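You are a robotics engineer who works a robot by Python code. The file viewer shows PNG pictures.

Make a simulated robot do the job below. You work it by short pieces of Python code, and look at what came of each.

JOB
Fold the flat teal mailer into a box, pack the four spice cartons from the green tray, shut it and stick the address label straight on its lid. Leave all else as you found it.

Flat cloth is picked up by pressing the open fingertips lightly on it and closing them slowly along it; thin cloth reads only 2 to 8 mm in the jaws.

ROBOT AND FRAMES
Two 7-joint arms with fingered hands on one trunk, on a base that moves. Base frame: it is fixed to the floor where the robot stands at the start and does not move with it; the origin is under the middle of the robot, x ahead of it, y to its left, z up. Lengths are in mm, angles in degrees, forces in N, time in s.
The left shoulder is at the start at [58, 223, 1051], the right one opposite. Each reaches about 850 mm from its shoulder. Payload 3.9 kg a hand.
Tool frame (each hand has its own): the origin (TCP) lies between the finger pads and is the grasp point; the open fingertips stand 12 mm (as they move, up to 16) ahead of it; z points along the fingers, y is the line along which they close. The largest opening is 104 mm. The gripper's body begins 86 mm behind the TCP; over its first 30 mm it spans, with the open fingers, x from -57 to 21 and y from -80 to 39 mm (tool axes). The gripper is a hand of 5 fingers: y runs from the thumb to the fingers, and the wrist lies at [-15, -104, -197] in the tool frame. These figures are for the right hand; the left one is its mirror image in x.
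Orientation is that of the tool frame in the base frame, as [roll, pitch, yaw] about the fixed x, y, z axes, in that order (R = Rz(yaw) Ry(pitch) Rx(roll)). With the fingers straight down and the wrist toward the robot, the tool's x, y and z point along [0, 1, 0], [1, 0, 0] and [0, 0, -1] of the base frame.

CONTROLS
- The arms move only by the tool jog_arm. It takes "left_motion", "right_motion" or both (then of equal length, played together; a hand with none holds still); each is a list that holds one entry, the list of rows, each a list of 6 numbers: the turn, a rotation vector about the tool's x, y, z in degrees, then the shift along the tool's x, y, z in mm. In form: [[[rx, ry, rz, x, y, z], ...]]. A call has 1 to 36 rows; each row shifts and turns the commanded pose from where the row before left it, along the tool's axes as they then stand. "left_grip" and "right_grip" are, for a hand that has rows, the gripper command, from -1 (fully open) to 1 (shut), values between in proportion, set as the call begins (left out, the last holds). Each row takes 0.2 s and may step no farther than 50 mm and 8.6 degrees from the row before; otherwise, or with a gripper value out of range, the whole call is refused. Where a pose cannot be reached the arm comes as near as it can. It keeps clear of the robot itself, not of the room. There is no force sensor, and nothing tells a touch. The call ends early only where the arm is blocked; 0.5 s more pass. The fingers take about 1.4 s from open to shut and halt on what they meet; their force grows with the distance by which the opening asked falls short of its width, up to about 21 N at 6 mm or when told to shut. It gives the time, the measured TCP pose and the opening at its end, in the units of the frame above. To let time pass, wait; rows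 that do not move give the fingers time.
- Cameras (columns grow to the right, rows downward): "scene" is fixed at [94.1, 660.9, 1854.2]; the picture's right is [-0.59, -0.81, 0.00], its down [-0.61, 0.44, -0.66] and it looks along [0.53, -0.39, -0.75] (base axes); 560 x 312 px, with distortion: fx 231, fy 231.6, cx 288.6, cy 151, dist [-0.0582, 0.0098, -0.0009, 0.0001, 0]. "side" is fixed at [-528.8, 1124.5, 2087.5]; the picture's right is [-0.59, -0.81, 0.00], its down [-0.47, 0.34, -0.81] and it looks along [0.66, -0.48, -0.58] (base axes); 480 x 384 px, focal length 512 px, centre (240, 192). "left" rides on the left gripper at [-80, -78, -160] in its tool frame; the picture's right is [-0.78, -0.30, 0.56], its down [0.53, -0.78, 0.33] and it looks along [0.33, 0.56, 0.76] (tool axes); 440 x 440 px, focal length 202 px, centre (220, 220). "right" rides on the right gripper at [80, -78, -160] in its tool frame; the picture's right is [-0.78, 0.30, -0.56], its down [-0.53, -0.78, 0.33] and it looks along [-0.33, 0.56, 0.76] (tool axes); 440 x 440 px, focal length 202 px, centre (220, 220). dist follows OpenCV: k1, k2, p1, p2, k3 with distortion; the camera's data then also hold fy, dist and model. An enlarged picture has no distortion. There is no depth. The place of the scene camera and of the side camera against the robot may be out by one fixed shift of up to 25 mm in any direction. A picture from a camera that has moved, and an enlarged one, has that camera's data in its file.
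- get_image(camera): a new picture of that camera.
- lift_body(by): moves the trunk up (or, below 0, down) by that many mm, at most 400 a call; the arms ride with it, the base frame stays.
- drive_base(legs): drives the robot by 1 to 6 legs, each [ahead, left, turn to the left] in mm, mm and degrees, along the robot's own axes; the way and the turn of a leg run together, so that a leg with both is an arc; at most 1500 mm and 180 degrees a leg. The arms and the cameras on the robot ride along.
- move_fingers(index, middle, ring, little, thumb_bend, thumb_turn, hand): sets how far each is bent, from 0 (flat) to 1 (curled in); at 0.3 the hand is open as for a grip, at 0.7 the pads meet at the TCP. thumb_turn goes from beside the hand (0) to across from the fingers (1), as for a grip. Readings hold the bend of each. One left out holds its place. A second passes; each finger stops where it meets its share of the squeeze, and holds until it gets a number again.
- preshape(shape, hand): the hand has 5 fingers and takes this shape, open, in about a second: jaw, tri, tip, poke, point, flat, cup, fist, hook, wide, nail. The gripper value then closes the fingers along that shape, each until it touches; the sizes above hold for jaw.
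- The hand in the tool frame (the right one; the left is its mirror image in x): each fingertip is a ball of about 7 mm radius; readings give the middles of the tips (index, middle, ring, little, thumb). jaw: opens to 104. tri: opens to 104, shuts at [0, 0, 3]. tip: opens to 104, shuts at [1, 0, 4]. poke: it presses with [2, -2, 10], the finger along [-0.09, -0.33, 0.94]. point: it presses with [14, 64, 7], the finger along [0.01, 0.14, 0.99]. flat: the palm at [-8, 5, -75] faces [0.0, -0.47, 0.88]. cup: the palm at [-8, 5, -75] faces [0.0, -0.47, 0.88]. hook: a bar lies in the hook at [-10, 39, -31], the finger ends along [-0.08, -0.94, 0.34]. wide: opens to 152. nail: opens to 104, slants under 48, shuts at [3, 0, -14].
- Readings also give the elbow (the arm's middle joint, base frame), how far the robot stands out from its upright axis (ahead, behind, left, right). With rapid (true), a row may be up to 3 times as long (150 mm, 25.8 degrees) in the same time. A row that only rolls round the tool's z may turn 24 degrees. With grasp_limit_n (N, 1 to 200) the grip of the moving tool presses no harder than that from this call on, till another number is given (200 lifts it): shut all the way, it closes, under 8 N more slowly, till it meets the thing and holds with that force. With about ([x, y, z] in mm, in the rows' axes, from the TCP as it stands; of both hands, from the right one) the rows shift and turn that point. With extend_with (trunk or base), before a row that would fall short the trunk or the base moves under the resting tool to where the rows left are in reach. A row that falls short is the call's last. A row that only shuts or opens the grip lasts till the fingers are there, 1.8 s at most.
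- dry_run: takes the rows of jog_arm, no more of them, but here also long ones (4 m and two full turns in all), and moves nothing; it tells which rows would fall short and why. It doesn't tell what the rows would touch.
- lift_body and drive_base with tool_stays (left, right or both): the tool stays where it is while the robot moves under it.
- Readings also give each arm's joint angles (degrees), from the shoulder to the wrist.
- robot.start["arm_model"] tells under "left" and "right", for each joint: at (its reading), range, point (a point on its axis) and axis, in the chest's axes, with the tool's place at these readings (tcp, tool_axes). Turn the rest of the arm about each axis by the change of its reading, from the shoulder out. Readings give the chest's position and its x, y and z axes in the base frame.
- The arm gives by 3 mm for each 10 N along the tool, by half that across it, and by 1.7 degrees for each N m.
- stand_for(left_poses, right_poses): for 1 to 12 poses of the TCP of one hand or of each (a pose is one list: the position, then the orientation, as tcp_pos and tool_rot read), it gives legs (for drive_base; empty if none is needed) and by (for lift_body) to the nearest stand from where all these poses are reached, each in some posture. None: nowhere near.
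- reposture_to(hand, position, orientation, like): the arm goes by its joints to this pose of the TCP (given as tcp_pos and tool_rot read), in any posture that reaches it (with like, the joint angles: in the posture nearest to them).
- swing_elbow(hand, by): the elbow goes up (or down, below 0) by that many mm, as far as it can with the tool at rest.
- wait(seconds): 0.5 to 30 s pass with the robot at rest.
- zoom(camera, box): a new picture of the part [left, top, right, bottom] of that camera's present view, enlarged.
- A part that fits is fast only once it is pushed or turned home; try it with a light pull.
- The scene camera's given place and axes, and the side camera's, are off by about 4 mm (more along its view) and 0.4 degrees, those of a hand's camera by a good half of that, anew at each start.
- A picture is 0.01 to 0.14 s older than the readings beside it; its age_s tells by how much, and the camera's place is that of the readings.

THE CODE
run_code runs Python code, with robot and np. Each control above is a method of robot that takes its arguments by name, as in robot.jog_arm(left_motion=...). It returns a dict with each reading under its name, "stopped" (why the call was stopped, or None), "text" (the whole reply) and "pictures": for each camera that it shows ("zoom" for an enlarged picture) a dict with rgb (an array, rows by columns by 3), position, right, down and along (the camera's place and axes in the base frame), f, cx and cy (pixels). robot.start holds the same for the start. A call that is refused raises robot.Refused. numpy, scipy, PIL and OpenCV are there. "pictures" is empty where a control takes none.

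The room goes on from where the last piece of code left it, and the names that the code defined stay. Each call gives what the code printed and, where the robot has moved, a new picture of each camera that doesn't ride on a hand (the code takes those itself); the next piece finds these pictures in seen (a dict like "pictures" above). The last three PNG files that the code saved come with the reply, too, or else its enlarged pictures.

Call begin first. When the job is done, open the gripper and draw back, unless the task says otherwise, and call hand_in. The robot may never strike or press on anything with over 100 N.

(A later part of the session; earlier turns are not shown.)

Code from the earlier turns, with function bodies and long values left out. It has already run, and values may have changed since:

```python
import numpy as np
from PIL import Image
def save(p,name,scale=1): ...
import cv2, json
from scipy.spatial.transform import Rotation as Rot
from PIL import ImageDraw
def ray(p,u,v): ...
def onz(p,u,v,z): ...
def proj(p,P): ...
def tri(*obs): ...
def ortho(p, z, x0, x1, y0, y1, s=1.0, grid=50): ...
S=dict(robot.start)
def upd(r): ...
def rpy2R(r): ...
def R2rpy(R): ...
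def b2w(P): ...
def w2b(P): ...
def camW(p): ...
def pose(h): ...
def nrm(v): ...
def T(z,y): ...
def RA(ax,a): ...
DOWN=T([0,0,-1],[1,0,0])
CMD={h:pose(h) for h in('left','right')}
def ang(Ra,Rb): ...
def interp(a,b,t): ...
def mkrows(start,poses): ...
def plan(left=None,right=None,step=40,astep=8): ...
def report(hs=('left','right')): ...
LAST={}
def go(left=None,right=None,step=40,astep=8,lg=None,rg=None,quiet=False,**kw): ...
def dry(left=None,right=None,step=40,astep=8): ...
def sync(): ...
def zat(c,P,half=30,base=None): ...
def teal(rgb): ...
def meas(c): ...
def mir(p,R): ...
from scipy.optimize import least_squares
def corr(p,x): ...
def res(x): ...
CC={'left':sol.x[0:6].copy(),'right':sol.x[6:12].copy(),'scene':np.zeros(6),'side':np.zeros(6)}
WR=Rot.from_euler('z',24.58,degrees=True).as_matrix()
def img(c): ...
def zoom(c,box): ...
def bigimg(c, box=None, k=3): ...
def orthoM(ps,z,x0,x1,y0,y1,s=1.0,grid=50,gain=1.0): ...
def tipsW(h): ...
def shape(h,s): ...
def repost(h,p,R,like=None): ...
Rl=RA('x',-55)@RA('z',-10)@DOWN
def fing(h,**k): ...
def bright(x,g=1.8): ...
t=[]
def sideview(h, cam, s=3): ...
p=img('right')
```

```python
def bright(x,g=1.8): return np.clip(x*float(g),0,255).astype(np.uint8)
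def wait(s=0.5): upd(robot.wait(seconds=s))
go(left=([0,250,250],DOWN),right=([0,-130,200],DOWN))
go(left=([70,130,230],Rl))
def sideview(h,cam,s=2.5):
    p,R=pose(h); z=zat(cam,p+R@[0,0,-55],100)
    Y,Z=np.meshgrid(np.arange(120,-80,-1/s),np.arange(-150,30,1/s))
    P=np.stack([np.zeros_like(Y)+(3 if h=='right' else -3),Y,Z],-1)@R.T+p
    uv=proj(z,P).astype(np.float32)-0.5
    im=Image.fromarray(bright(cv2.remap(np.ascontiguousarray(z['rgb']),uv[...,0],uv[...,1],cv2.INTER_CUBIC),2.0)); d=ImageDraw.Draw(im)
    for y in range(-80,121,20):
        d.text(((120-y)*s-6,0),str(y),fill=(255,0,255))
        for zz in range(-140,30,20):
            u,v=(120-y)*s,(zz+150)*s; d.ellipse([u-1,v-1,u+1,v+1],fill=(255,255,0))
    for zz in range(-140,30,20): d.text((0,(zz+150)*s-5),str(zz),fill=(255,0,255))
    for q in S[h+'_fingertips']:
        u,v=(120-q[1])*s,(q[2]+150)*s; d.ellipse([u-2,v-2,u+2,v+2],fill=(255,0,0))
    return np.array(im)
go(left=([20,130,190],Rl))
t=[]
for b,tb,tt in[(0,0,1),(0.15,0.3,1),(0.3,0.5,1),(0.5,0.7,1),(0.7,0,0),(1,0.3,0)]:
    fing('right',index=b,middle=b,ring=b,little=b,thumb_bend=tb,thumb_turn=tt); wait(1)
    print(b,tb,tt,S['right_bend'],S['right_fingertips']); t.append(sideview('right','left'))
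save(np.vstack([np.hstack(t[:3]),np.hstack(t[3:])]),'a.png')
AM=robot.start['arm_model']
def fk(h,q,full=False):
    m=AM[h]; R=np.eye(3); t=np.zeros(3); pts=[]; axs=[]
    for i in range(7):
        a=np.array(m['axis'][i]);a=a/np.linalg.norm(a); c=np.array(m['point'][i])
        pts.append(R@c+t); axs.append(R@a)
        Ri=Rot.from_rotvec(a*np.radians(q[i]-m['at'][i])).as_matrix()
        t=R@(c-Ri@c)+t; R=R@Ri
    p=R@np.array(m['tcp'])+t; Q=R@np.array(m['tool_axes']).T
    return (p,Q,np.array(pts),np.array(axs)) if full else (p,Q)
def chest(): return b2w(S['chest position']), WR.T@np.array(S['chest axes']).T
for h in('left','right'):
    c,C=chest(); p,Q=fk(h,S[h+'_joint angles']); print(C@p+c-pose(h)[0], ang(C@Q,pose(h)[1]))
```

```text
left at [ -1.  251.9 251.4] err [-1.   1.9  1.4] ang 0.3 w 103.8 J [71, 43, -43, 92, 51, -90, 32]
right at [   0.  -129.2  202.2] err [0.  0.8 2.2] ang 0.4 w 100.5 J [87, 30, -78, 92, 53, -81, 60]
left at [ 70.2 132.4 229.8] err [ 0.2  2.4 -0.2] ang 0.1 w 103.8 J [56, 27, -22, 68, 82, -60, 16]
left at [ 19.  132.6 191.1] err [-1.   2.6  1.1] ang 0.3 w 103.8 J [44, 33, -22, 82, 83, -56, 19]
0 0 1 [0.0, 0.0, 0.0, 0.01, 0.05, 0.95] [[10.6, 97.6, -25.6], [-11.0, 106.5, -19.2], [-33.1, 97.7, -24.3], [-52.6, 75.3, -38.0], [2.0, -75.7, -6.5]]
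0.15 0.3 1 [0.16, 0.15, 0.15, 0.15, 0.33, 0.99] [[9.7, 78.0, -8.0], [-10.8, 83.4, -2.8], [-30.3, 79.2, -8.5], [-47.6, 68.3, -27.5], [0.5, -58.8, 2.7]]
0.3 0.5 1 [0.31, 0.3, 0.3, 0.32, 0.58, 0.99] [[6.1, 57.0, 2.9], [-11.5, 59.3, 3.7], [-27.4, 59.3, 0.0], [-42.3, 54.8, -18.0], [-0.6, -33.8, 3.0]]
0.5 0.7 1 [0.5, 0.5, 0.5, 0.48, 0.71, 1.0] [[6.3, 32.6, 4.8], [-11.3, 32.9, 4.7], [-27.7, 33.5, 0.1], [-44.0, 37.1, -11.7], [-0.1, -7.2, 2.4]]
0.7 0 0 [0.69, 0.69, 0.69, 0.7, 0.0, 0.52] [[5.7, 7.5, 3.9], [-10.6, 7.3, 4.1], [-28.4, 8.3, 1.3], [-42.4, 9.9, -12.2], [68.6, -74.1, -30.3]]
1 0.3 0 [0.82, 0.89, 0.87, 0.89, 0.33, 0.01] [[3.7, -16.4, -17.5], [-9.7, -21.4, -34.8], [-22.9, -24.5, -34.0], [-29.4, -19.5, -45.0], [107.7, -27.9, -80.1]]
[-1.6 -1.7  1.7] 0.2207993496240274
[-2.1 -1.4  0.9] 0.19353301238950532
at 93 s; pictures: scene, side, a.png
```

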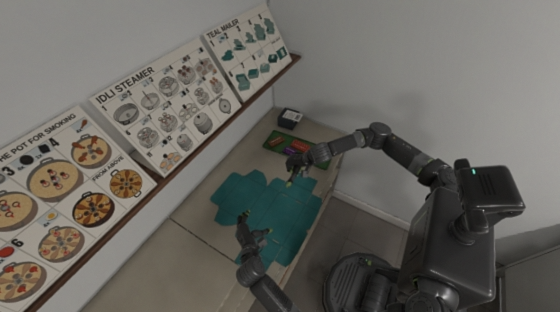

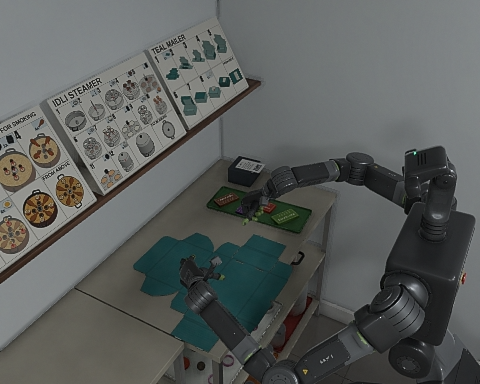

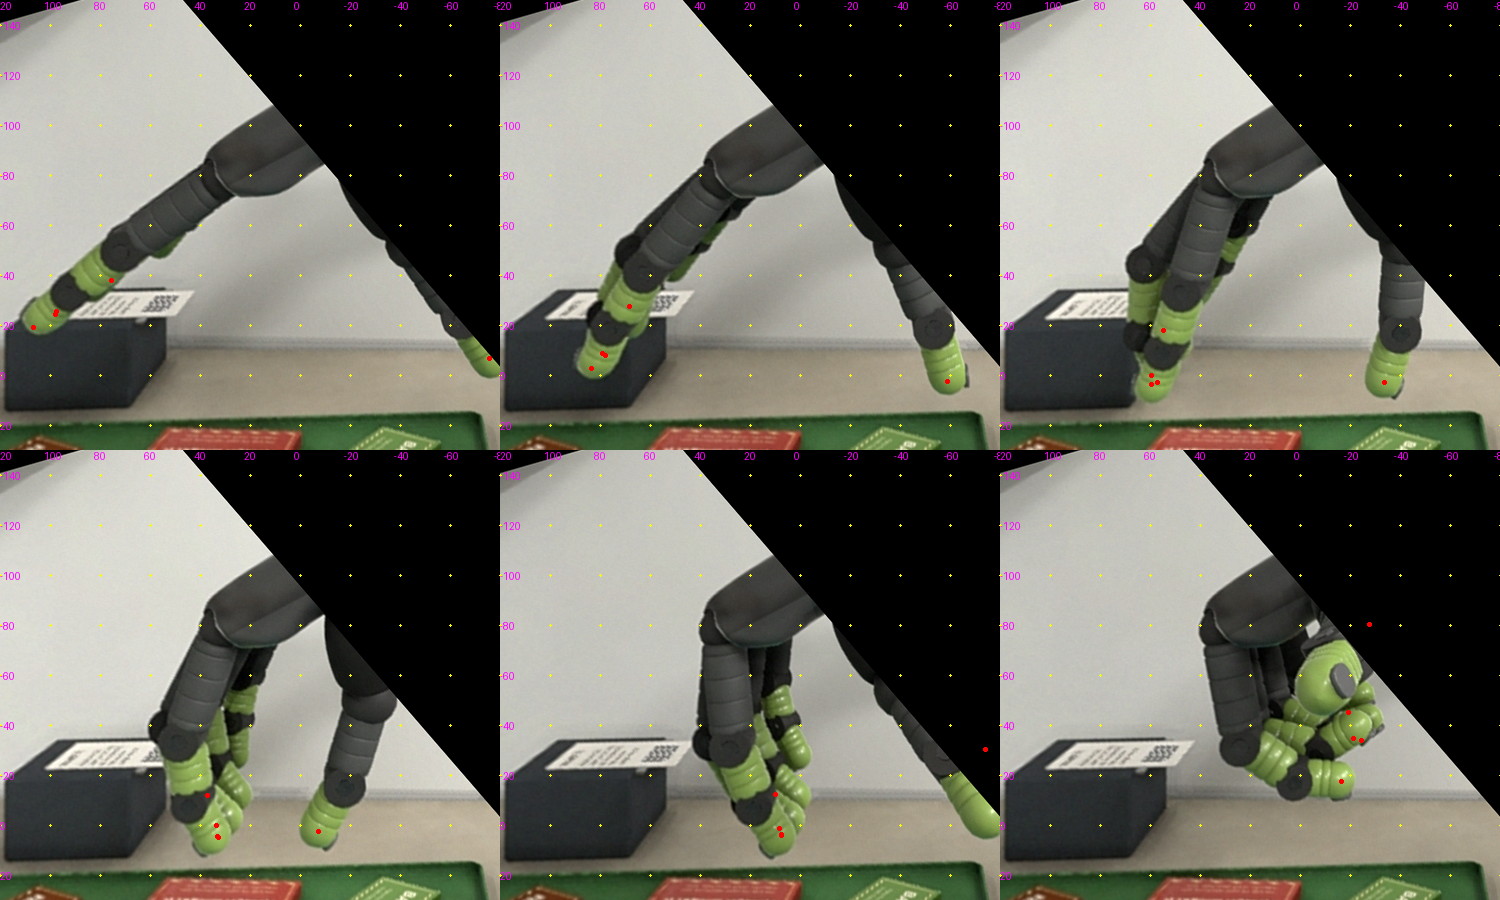

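```python
shape('right','flat'); shape('left','jaw')
HL=RA('z',-80)@DOWN
def HD(d,back):
    # flat fingers point along d, the back of the hand toward `back`
    d=nrm(d); b=np.asarray(back,float); b=nrm(b-d*(b@d)); c,s=0.777,0.629
    return T(d*s-b*c, d*c+b*s)
def at(tip,off,R): return (np.asarray(tip,float)-R@np.asarray(off,float),R)
def dirv(yaw,pitch): return np.array([np.cos(np.radians(yaw))*np.cos(np.radians(pitch)),np.sin(np.radians(yaw))*np.cos(np.radians(pitch)),np.sin(np.radians(pitch))])
MIDF=np.array([-11,106.5,-19.2])
RF=HD(dirv(35,-5),[0,0,1])
print(dry(right=[at([-190,-60,100],MIDF,RF),at([-190,-60,-15],MIDF,RF)],left=[([20,40,120],HL),([20,40,20],HL)]))
go(left=([20,140,190],DOWN),right=([-60,-200,200],DOWN))
go(right=at([-190,-80,100],MIDF,RF),left=([20,60,120],HL))
fing('right',index=0,middle=0,ring=0,little=0)
go(left=([20,40,25],HL))
for z in[20,17,15,13,11,9]:
    go(left=([20,40,z],HL),quiet=True); print(z,pose('left')[0],tipsW('left')[:,2])
```

```text
every row is in reach
left fingertips at the last pose, as now bent (base frame): [[553.0, 379.0, 797.0], [568.0, 388.0, 796.0], [582.0, 397.0, 800.0], [593.0, 408.0, 819.0], [492.0, 479.0, 798.0]]
right fingertips at the last pose, as now bent (base frame): [[351.0, 251.0, 764.0], [377.0, 249.0, 766.0], [391.0, 231.0, 764.0], [397.0, 198.0, 762.0], [303.0, 228.0, 761.0]]
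left at [ 20.4 141.1 191. ] err [0.4 1.1 1. ] ang 0.3 w 103.8 J [68, 29, -50, 89, 40, -88, 41]
right at [ -60.7 -201.2  200.4] err [-0.7 -1.2  0.4] ang 0.3 w 0.1 J [85, 46, -76, 109, 55, -82, 62]
left at [ 19.   61.5 118.5] err [-1.   1.5 -1.5] ang 0.4 w 103.8 J [71, 16, -49, 53, 82, -80, -55]
right at [-261.  -117.4   25.1] err [-1.2 -1.9  0.6] ang 0.1 w 0.1 J [34, 61, -90, 133, -46, -44, 93]
left at [19.6 42.1 23.6] err [-0.4  2.1 -1.4] ang 0.4 w 103.8 J [65, 11, -50, 43, 80, -72, -64]
20 [17.8 40.9 18.2] [15.5 13.8 17.6 36.2 16.1]
17 [19.8 41.6 17.3] [14.6 13.  16.8 35.4 15.2]
15 [18.4 40.5 14.1] [11.4  9.7 13.5 32.1 12. ]
13 [18.1 40.2 13.6] [11.3  9.7 13.5 32.  11.1]
11 [18.7 41.9 13.2] [11.1 10.4 13.4 31.9 10.5]
9 [18.6 41.3 13.1] [11.1 10.2 13.4 32.  10.3]
at 106 s; pictures: scene, side
```

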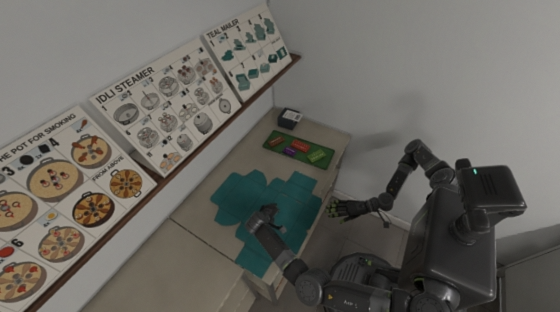

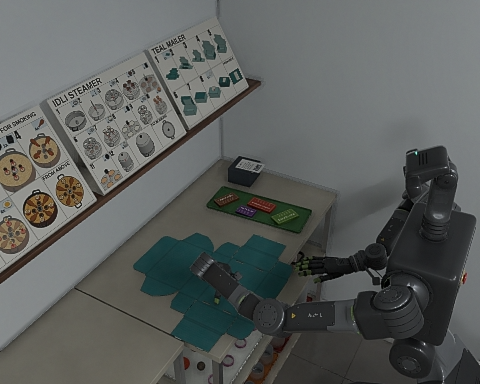

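```python
go(left=([20,40,10.5],HL),quiet=True)
def frontpt(a,y,r=62,d=9,x0=-76.5):
    a=np.radians(a); return np.array([x0-r*np.cos(a)-d*np.sin(a),y,1.5+r*np.sin(a)-d*np.cos(a)])
print(S['right_fingertips'])
go(right=[at([-190,-70,-16],MIDF,RF)])
go(right=[at([-140,-40,-16],MIDF,RF)],step=15)
t=[bright(img('right')['rgb'],1.3)]
go(right=[at(frontpt(a,-40),MIDF,RF) for a in range(0,46,5)],step=15)
t.append(bright(img('right')['rgb'],1.3))
def look(P=(0,0,30),hs=60,hd=75,name='v.png',g=1.7):
    a=zat('scene',P,hs*0.9); b=zat('side',P,hd); LAST['sc']=a; LAST['sd']=b
    A=np.array(Image.fromarray(bright(a['rgb'],g)).resize((896,499),Image.LANCZOS)); B=np.array(Image.fromarray(bright(b['rgb'],g)).resize((624,499),Image.LANCZOS))
    save(np.hstack([A,B]),name)
look(name='b.png')
save(np.hstack(t),'a.png',1.5)
```

```text
[[12.0, 96.0, -25.3], [-10.5, 106.2, -20.1], [-33.1, 97.1, -24.2], [-54.8, 75.5, -37.3], [40.7, 56.5, -46.7]]
right at [-259.7 -106.4  -91.6] err [ 0.1 -0.9 -0.1] ang 0.2 w 38.8 J [24, 50, -89, 110, -67, -40, 110]
right at [-209.5  -75.1  -90.5] err [0.4 0.4 1. ] ang 0.2 w 38.8 J [30, 43, -88, 105, -58, -37, 105]
right at [-199.2  -77.9  -37.2] err [-2.6 -2.4 -0.7] ang 0.1 w 38.8 J [36, 47, -89, 114, -46, -39, 96]
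at 112 s; pictures: scene, side, b.png, a.png
```

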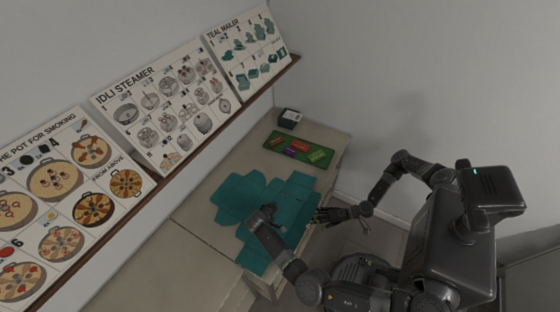

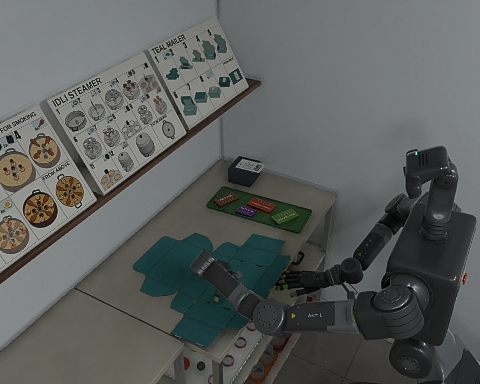

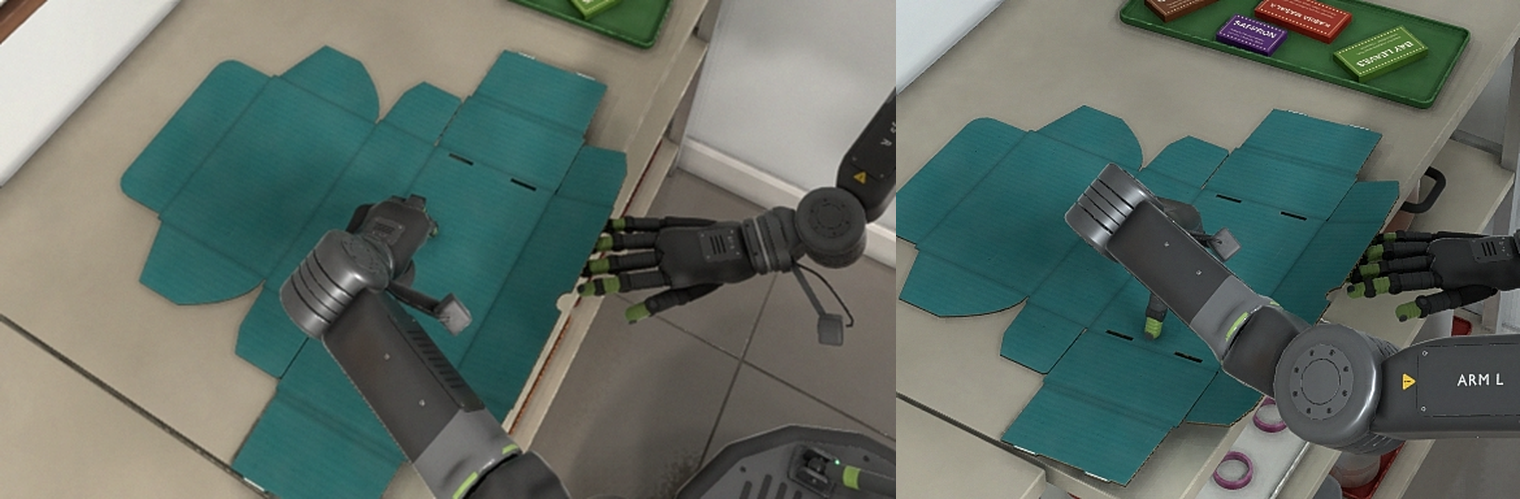

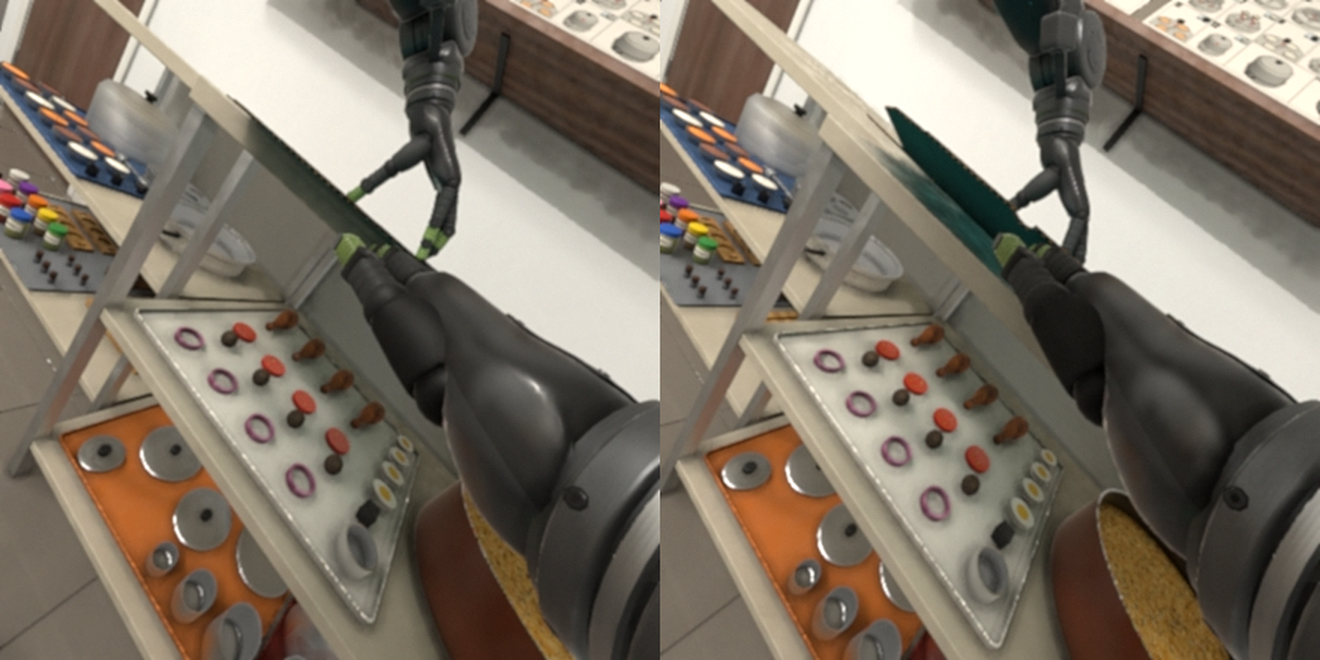

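```python
report(); print(tipsW('left')); print(tipsW('right'))
L=img('left'); save(bright(L['rgb'],1.5),'a.png',2)
z=zat('right',[-60,60,20],60); save(bright(z['rgb'],1.7),'b.png',2)
```

```text
left at [20.  41.4 18.7] err [-0.   1.4  8.2] ang 0.3 w 102.5 J [64, 10, -49, 42, 80, -71, -64]
right at [-199.2  -77.9  -37.2] err [-2.6 -2.4 -0.7] ang 0.1 w 38.8 J [36, 47, -89, 114, -46, -39, 96]
[[ 24.5 -16.8  16.5]
 [ 40.4 -15.   15.6]
 [ 58.8 -13.1  18.9]
 [ 72.6  -6.7  37.5]
 [ 10.8 100.7  17.5]]
[[-152.3  -30.5   37.3]
 [-130.1  -42.8   34.3]
 [-126.7  -65.2   33.2]
 [-133.5  -98.8   35.9]
 [-205.4  -32.5   33.1]]
at 112 s; pictures: a.png, b.png
```

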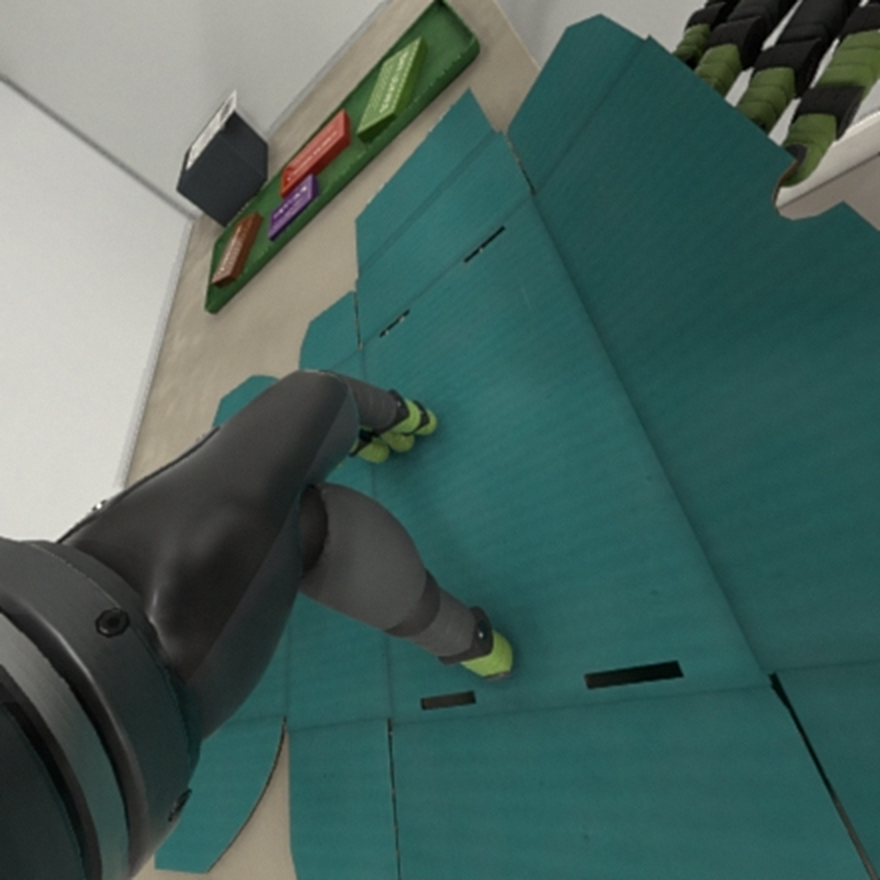

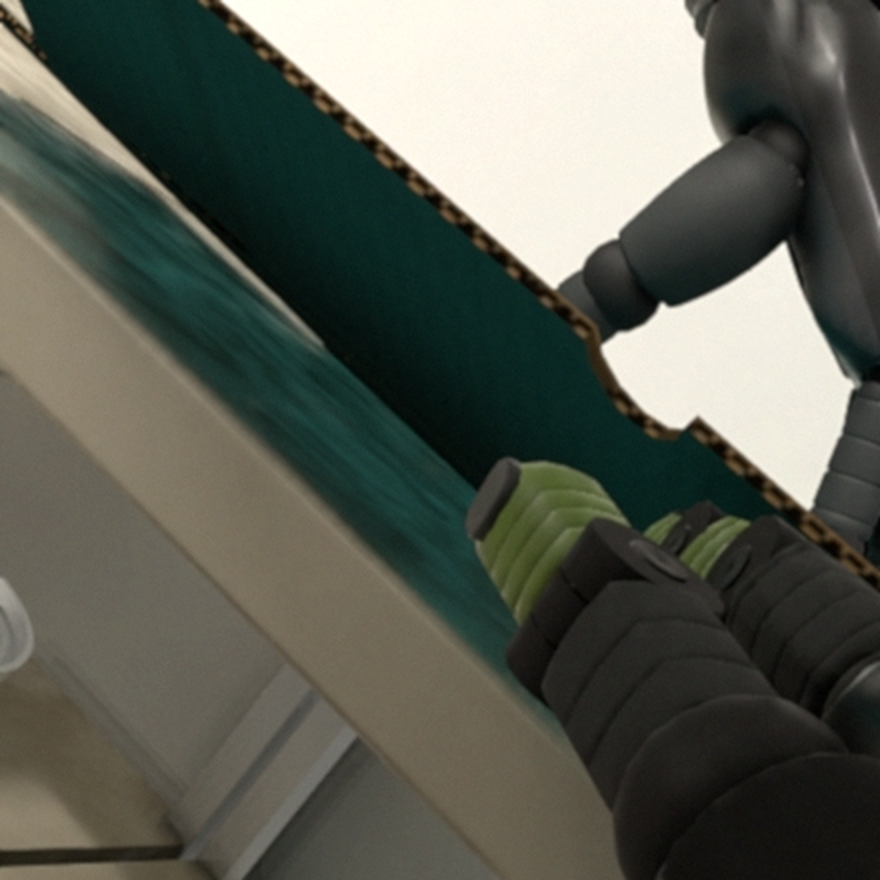

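```python
go(right=[at(frontpt(a,-40),MIDF,RF) for a in (30,15,0)]+[at([-140,-40,-16],MIDF,RF)],step=15)
report()
z=zat('right',[-100,60,10],60); save(bright(z['rgb'],1.7),'b.png',2)
go(left=([20,40,40],HL))
look()
```

```text
right at [-211.8  -77.1  -90.6] err [-2.  -1.6  0.9] ang 0.1 w 38.8 J [30, 43, -88, 105, -59, -37, 105]
left at [19.9 40.9 14.2] err [-0.1  0.9  3.7] ang 0.6 w 103.0 J [64, 10, -49, 41, 80, -70, -65]
right at [-211.8  -77.1  -90.6] err [-2.  -1.6  0.9] ang 0.1 w 38.8 J [30, 43, -88, 105, -59, -37, 105]
left at [19.7 41.2 38.6] err [-0.3  1.2 -1.4] ang 0.4 w 103.7 J [66, 12, -52, 45, 82, -72, -61]
at 115 s; pictures: scene, side, b.png, v.png
```

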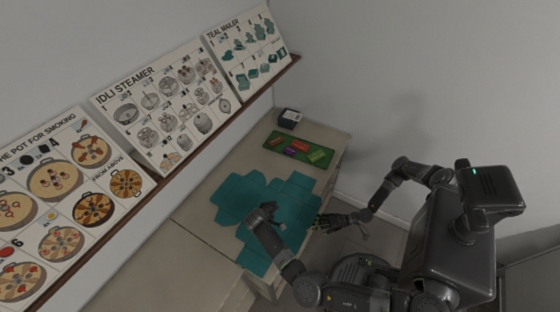

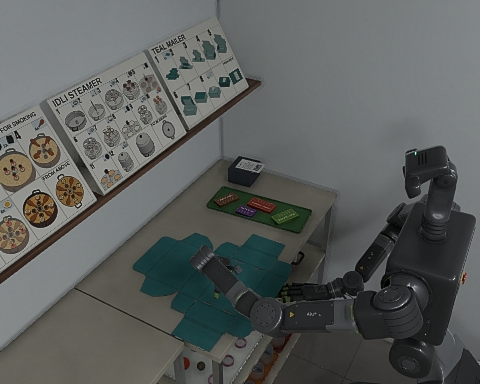

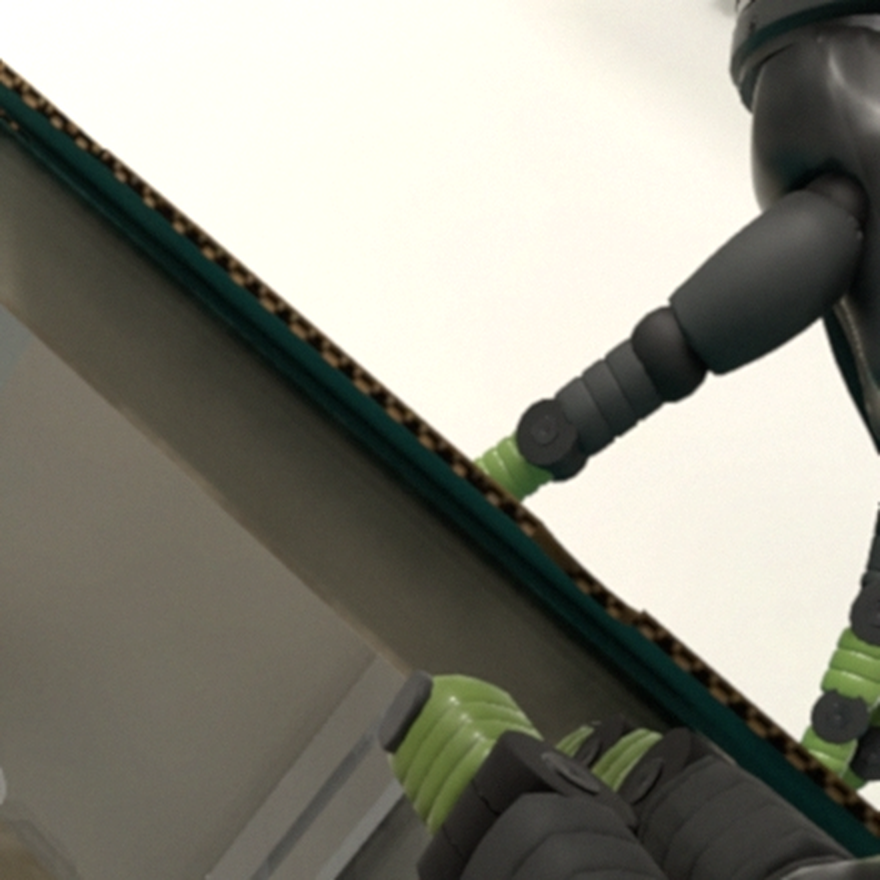

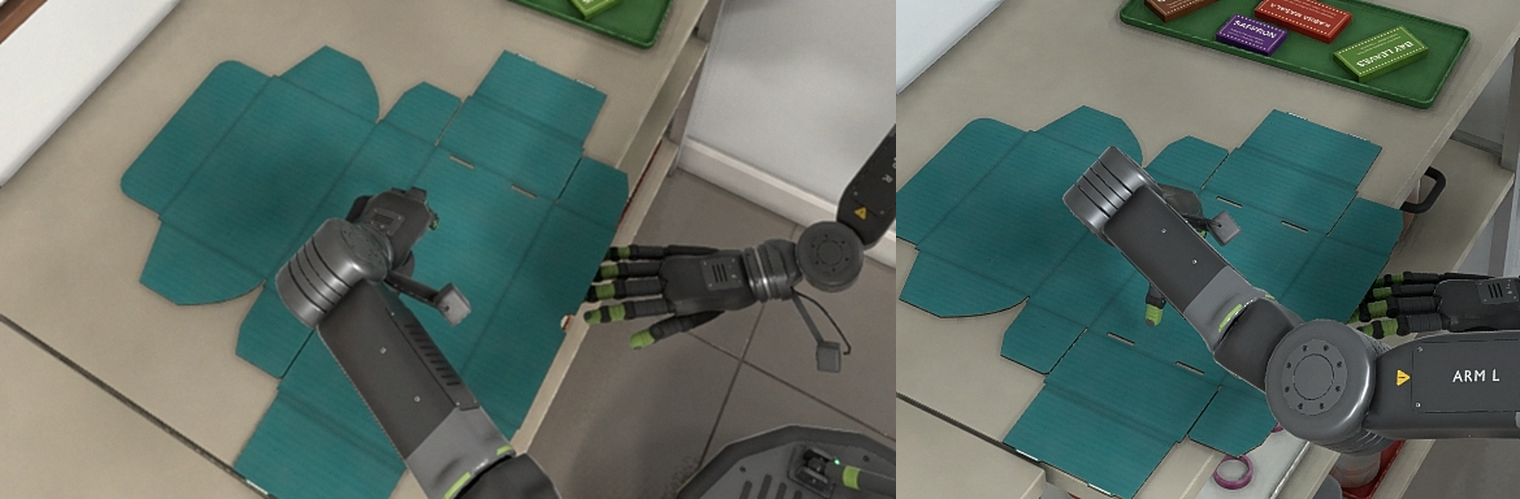

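```python
ZH=2.0
def H4(R=np.eye(3),t=(0,0,0)):
    A=np.eye(4);A[:3,:3]=R;A[:3,3]=t;return A
def hinge(pt,axis,a):
    R=RA(axis,a); pt=np.array([pt[0],pt[1],0.]); return H4(R,pt-R@pt)
def panels(B):
    g=lambda k:B.get(k,0.)
    T0=H4(RA('z',g('yaw'))@RA('y',g('pitch'))@RA('x',g('roll')),[g('x'),g('y'),ZH+g('z')])
    P={}
    P['base']=(T0,[(-76.5,-120.3),(76.5,-120.3),(76.5,120.3),(-76.5,120.3)])
    Tf=T0@hinge((-76.5,0),'y',g('F')); P['F']=(Tf,[(-76.5,-117.5),(-76.5,117.5),(-152.5,117.5),(-152.5,-117.5)])
    Tb=T0@hinge((76.5,0),'y',-g('B')); P['B']=(Tb,[(76.5,-117.5),(154,-117.5),(154,117.5),(76.5,117.5)])
    Tl=Tb@hinge((154,0),'y',-g('lid')); P['lid']=(Tl,[(154,-109.5),(302.5,-109.5),(302.5,109.5),(154,109.5)])
    Tt=Tl@hinge((302.5,0),'y',-g('tuck')); P['tuck']=(Tt,[(302.5,-105),(352,-105),(367,-99),(373,-85),(373,85),(367,99),(352,105),(302.5,105)])
    for n,s in(('L',1),('R',-1)):
        m=lambda L:[(x,s*y) for x,y in L]
        P['eF'+n]=(Tf@hinge((0,s*117.5),'x',s*g('eF'+n)),m([(-79.5,117.5),(-79.5,186),(-83,189.5),(-136,189.5),(-148,166),(-151,117.5)]))
        P['eB'+n]=(Tb@hinge((0,s*117.5),'x',s*g('eB'+n)),m([(79.5,117.5),(79.5,186),(83,189.5),(137,189.5),(149,166),(152,117.5)]))
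        P['d'+n]=(Tl@hinge((0,s*109.5),'x',s*g('d'+n)),m([(156,109.5),(163,132),(185,155),(218,177.5),(272.5,177.5),(295.5,109.5)]))
        Ts=T0@hinge((0,s*120.3),'x',s*g('S'+n)); P['S'+n]=(Ts,m([(-78,120.3),(78,120.3),(78,198.5),(-78,198.5)]))
        Tm=Ts@hinge((0,s*198.5),'x',s*g('I'+n)/2); P['m'+n]=(Tm,m([(-74,198.5),(74,198.5),(74,204.5),(-74,204.5)]))
        Ti=Tm@hinge((0,s*204.5),'x',s*g('I'+n)/2); P['I'+n]=(Ti,m([(-74,204.5),(74,204.5),(71,280),(55,280),(53,283),(28,283),(26,280),(-26,280),(-28,283),(-53,283),(-55,280),(-71,280)]))
    return P
def pt(B,name,x,y,n=0.): return (panels(B)[name][0]@np.array([x,y,n,1.]))[:3]
def polys(B): return {k:(np.array([[x,y,0,1.] for x,y in L])@A.T)[:,:3] for k,(A,L) in panels(B).items()}
def over(p,B,scale=2,g=1.7,only=None,marks=None,size=None):
    im=Image.fromarray(bright(p['rgb'],g))
    if size: scale=size/im.height
    im=im.resize((int(im.width*scale),int(im.height*scale)),Image.LANCZOS); d=ImageDraw.Draw(im)
    if B is not None:
        for k,Q in polys(B).items():
            if only and k not in only: continue
            for i in range(len(Q)):
                seg=np.linspace(Q[i],Q[(i+1)%len(Q)],12); uv=proj(p,seg)*scale
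                for j in range(0,11,2):
                    if np.abs(uv[j:j+2]).max()<4000: d.line([*uv[j],*uv[j+1]],fill=(255,230,0))
    if marks is not None:
        for u,v in proj(p,np.array(marks))*scale: d.ellipse([u-2,v-2,u+2,v+2],fill=(255,0,0))
    return np.array(im)
BX={'F':5}
go(left=([-60,250,220],DOWN),right=at([-220,-150,100],MIDF,RF))
a=zat('scene',(80,0,0),58); b=zat('side',(80,0,0),85)
save(over(a,BX,2.5),'a.png'); save(over(b,BX,2.5),'b.png')
```

```text
left at [-60.5 252.6 221.6] err [-0.5  2.6  1.6] ang 0.3 w 104.2 J [62, 51, -41, 108, 52, -90, 39]
right at [-289.9 -188.2   24.2] err [-0.1 -2.7 -0.3] ang 0.1 w 38.8 J [25, 76, -86, 134, -65, -37, 111]
at 118 s; pictures: scene, side, a.png, b.png
```

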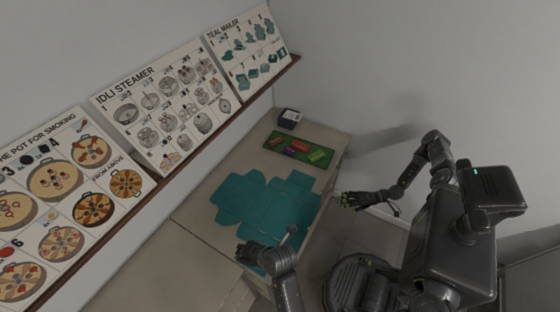

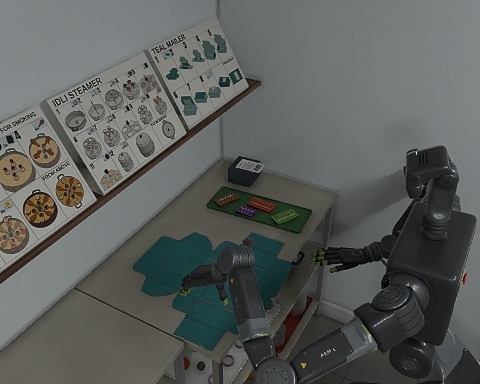

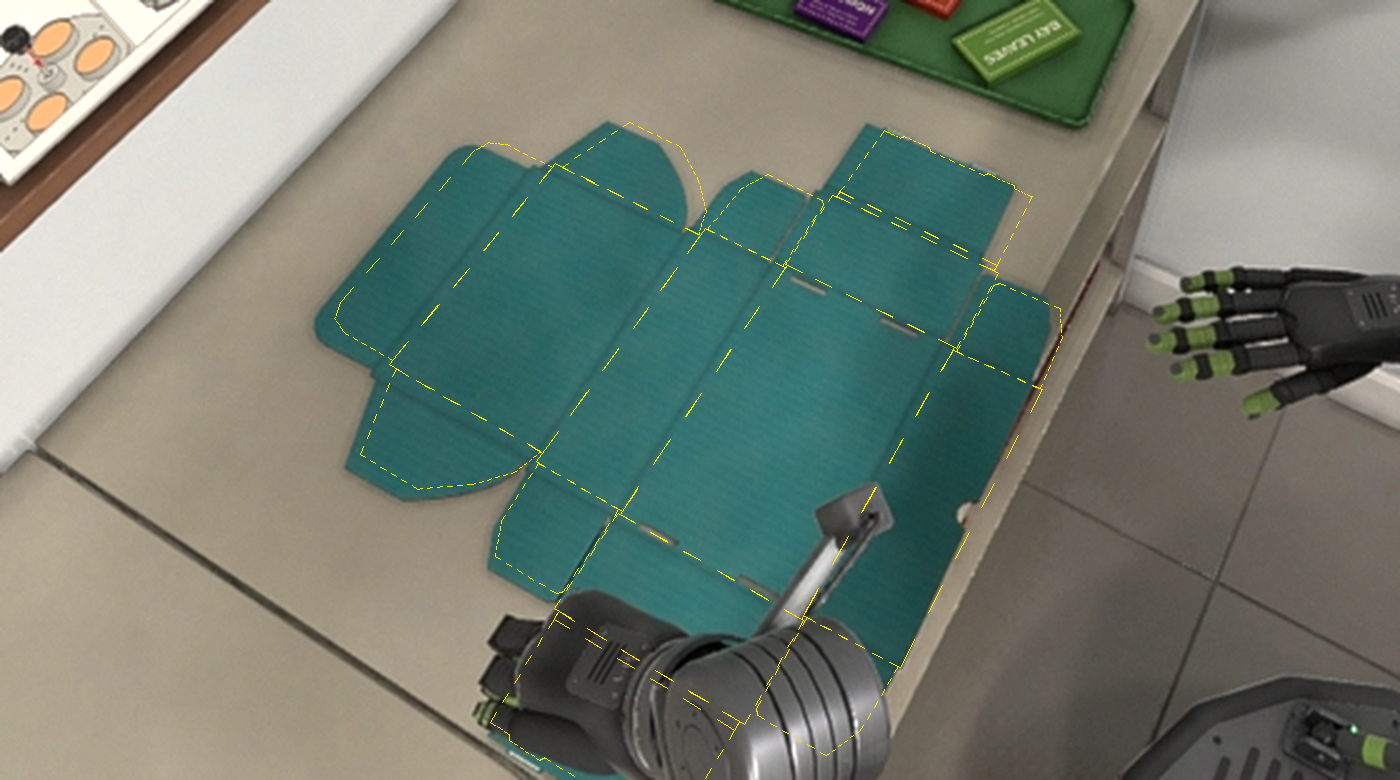

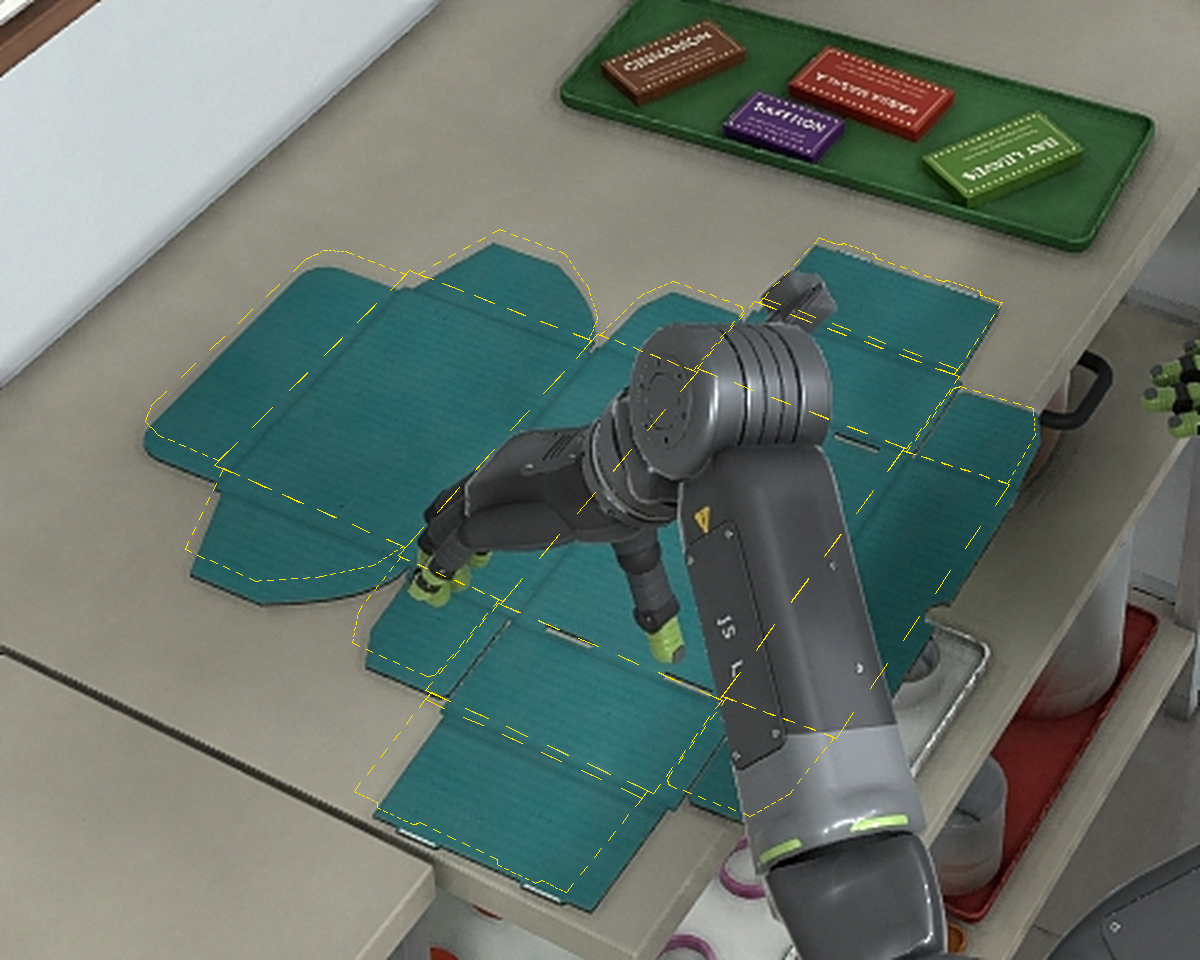

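```python
def slotpose(cs,B0,show=False):
    pts=[];tiles=[]
    for c in cs:
        b=img(c)
        for k,(sx,sy) in{'RB':(40.5,-114.3),'RF':(-40.5,-114.3),'LB':(40.5,114.3),'LF':(-40.5,114.3)}.items():
            P=pt(B0,'base',sx,sy,1); z=zat(c,P,37,b)
            if z is None: continue
            s=4;o=ortho(z,3,P[0]-35,P[0]+35,P[1]-25,P[1]+25,s,0); tiles.append(o)
            g=cv2.GaussianBlur(o,(0,0),1); m=((teal(g)<0.13)|(g.sum(-1)<0.5*np.median(g.sum(-1)))).astype(np.uint8)
            n,lab,st,ce=cv2.connectedComponentsWithStats(m)
            good=[i for i in range(1,n) if 110<st[i,3]<145 and st[i,2]<45 and st[i,1]>0]
            if len(good)==1:
                i=good[0]; pts.append((sx,sy,P[0]+35-(st[i,1]+st[i,3]/2-0.5)/s,P[1]+25-ce[i][0]/s))
    pts=np.array(pts)
    f=lambda x:((pts[:,:2]@RA('z',x[2])[:2,:2].T+x[:2])-pts[:,2:]).ravel()
    s=least_squares(f,[B0.get('x',0),B0.get('y',0),B0.get('yaw',0)]); print(len(pts),'slots',np.round(s.x,2),s.fun)
    B=dict(B0); B['x'],B['y'],B['yaw']=s.x; return B
go(left=([-60,120,170],DOWN))
BX=slotpose(['left'],BX)
def calib(c,p,picks,scale):
    def f(x):
        q=corr(p,x); return np.r_[np.concatenate([(proj(q,X)*scale-np.array(uv)) for X,uv in picks])/1.5,x[:3]/15,x[3:]/0.4]
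    s=least_squares(f,np.zeros(6)); print(np.round(s.x,2),s.fun); CC[c]=s.x
calib('scene',a,[(pt(BX,'IR',71,-280,1),(867,124)),(pt(BX,'IR',-71,-280,1),(1016,187)),(pt(BX,'dR',272.5,-177.5,1),(609,121)),(pt(BX,'dL',272.5,177.5,1),(345,467)),(pt(BX,'base',40.5,-114.3,1),(809,286)),(pt(BX,'base',-40.5,-114.3,1),(899,327)),(pt(BX,'base',40.5,114.3,1),(658,536)),(pt(BX,'lid',302.5,109.5,1),(370,377))],2.5)
calib('side',b,[(pt(BX,'IR',71,-280,1),(818,246)),(pt(BX,'IR',-71,-280,1),(1001,305)),(pt(BX,'dR',272.5,-177.5,1),(494,243)),(pt(BX,'dL',272.5,177.5,1),(191,574)),(pt(BX,'base',-40.5,-114.3,1),(857,443)),(pt(BX,'base',40.5,114.3,1),(570,638)),(pt(BX,'IL',71,280,1),(374,814)),(pt(BX,'IL',-71,280,1),(588,910))],2.5)
def look(P=None,B=None,hs=54,hd=75,name='v.png',g=1.7,size=560):
    if P is None: P=(BX.get('x',0)+20,BX.get('y',0),50)
    a=zat('scene',P,hs); b=zat('side',P,hd); LAST['sc']=a; LAST['sd']=b
    A=over(a,B,g=g,size=size); w=A.shape[1]; A=A[:,int(w*0.14):int(w*0.86)]
    save(np.hstack([A,over(b,B,g=g,size=size)]),name)
look(B=BX)
```

```text
left at [-61.7 122.6 169.7] err [-1.7  2.6 -0.3] ang 0.3 w 104.2 J [62, 34, -52, 108, 38, -94, 52]
3 slots [ 2.  -9.2  2. ] [-0.1  0.3 -0.  -0.   0.1 -0.2]
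[ 7.9 -6.3 18.  -0.2  0.1 -0.1] [-0.3  0.1  0.7 -0.3 -0.8  1.1 -0.4  0.4 -0.4  0.   0.2  0.4  0.3 -0.6  0.6 -1.1  0.5 -0.4  1.2 -0.4  0.1 -0.1]
[  9.3 -12.5  13.6  -0.   -0.4  -0. ] [-1.2 -0.5  0.6  1.1  0.8  0.6  0.2 -0.2 -0.5 -0.2 -0.8 -1.4 -1.   0.1  1.8  0.6  0.6 -0.8  0.9 -0.  -1.  -0.1]
at 120 s; pictures: scene, side, v.png
```

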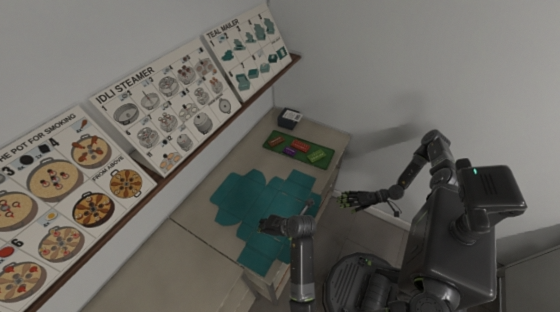

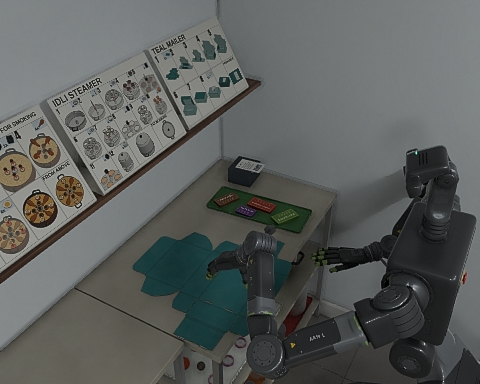

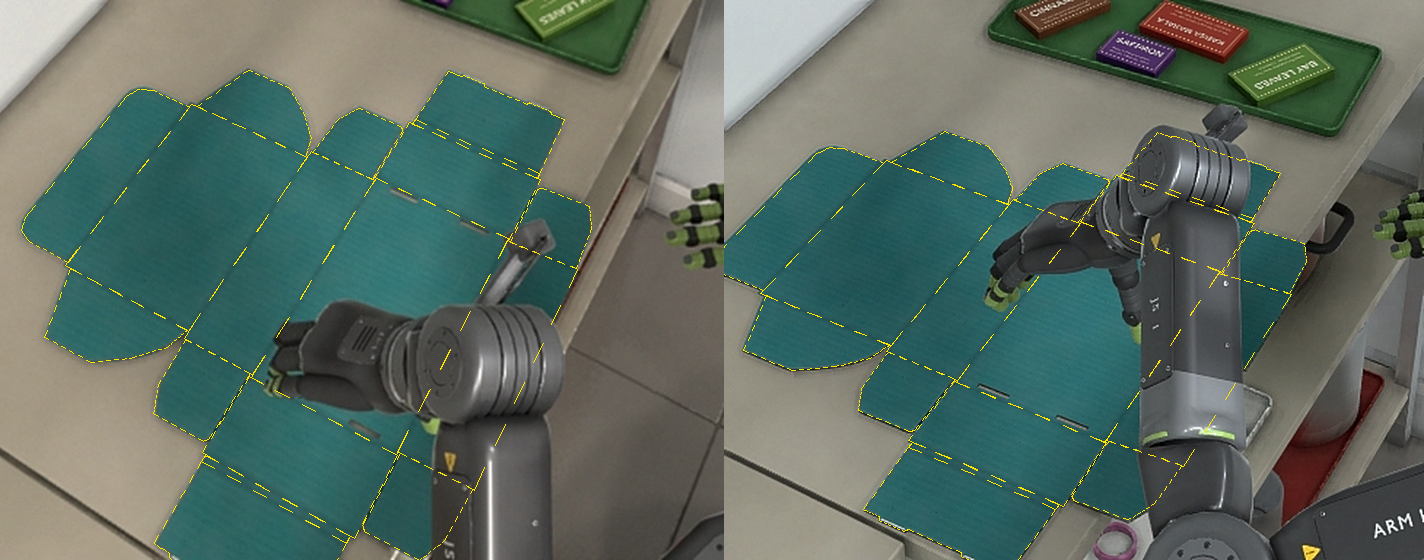

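```python
from matplotlib.path import Path as _P
```

```text
Traceback (most recent call last):
  File "code22", line 2, in <module>
    from matplotlib.path import Path as _P
ModuleNotFoundError: No module named 'matplotlib'
at 120 s; pictures: none, as the robot has not moved
```

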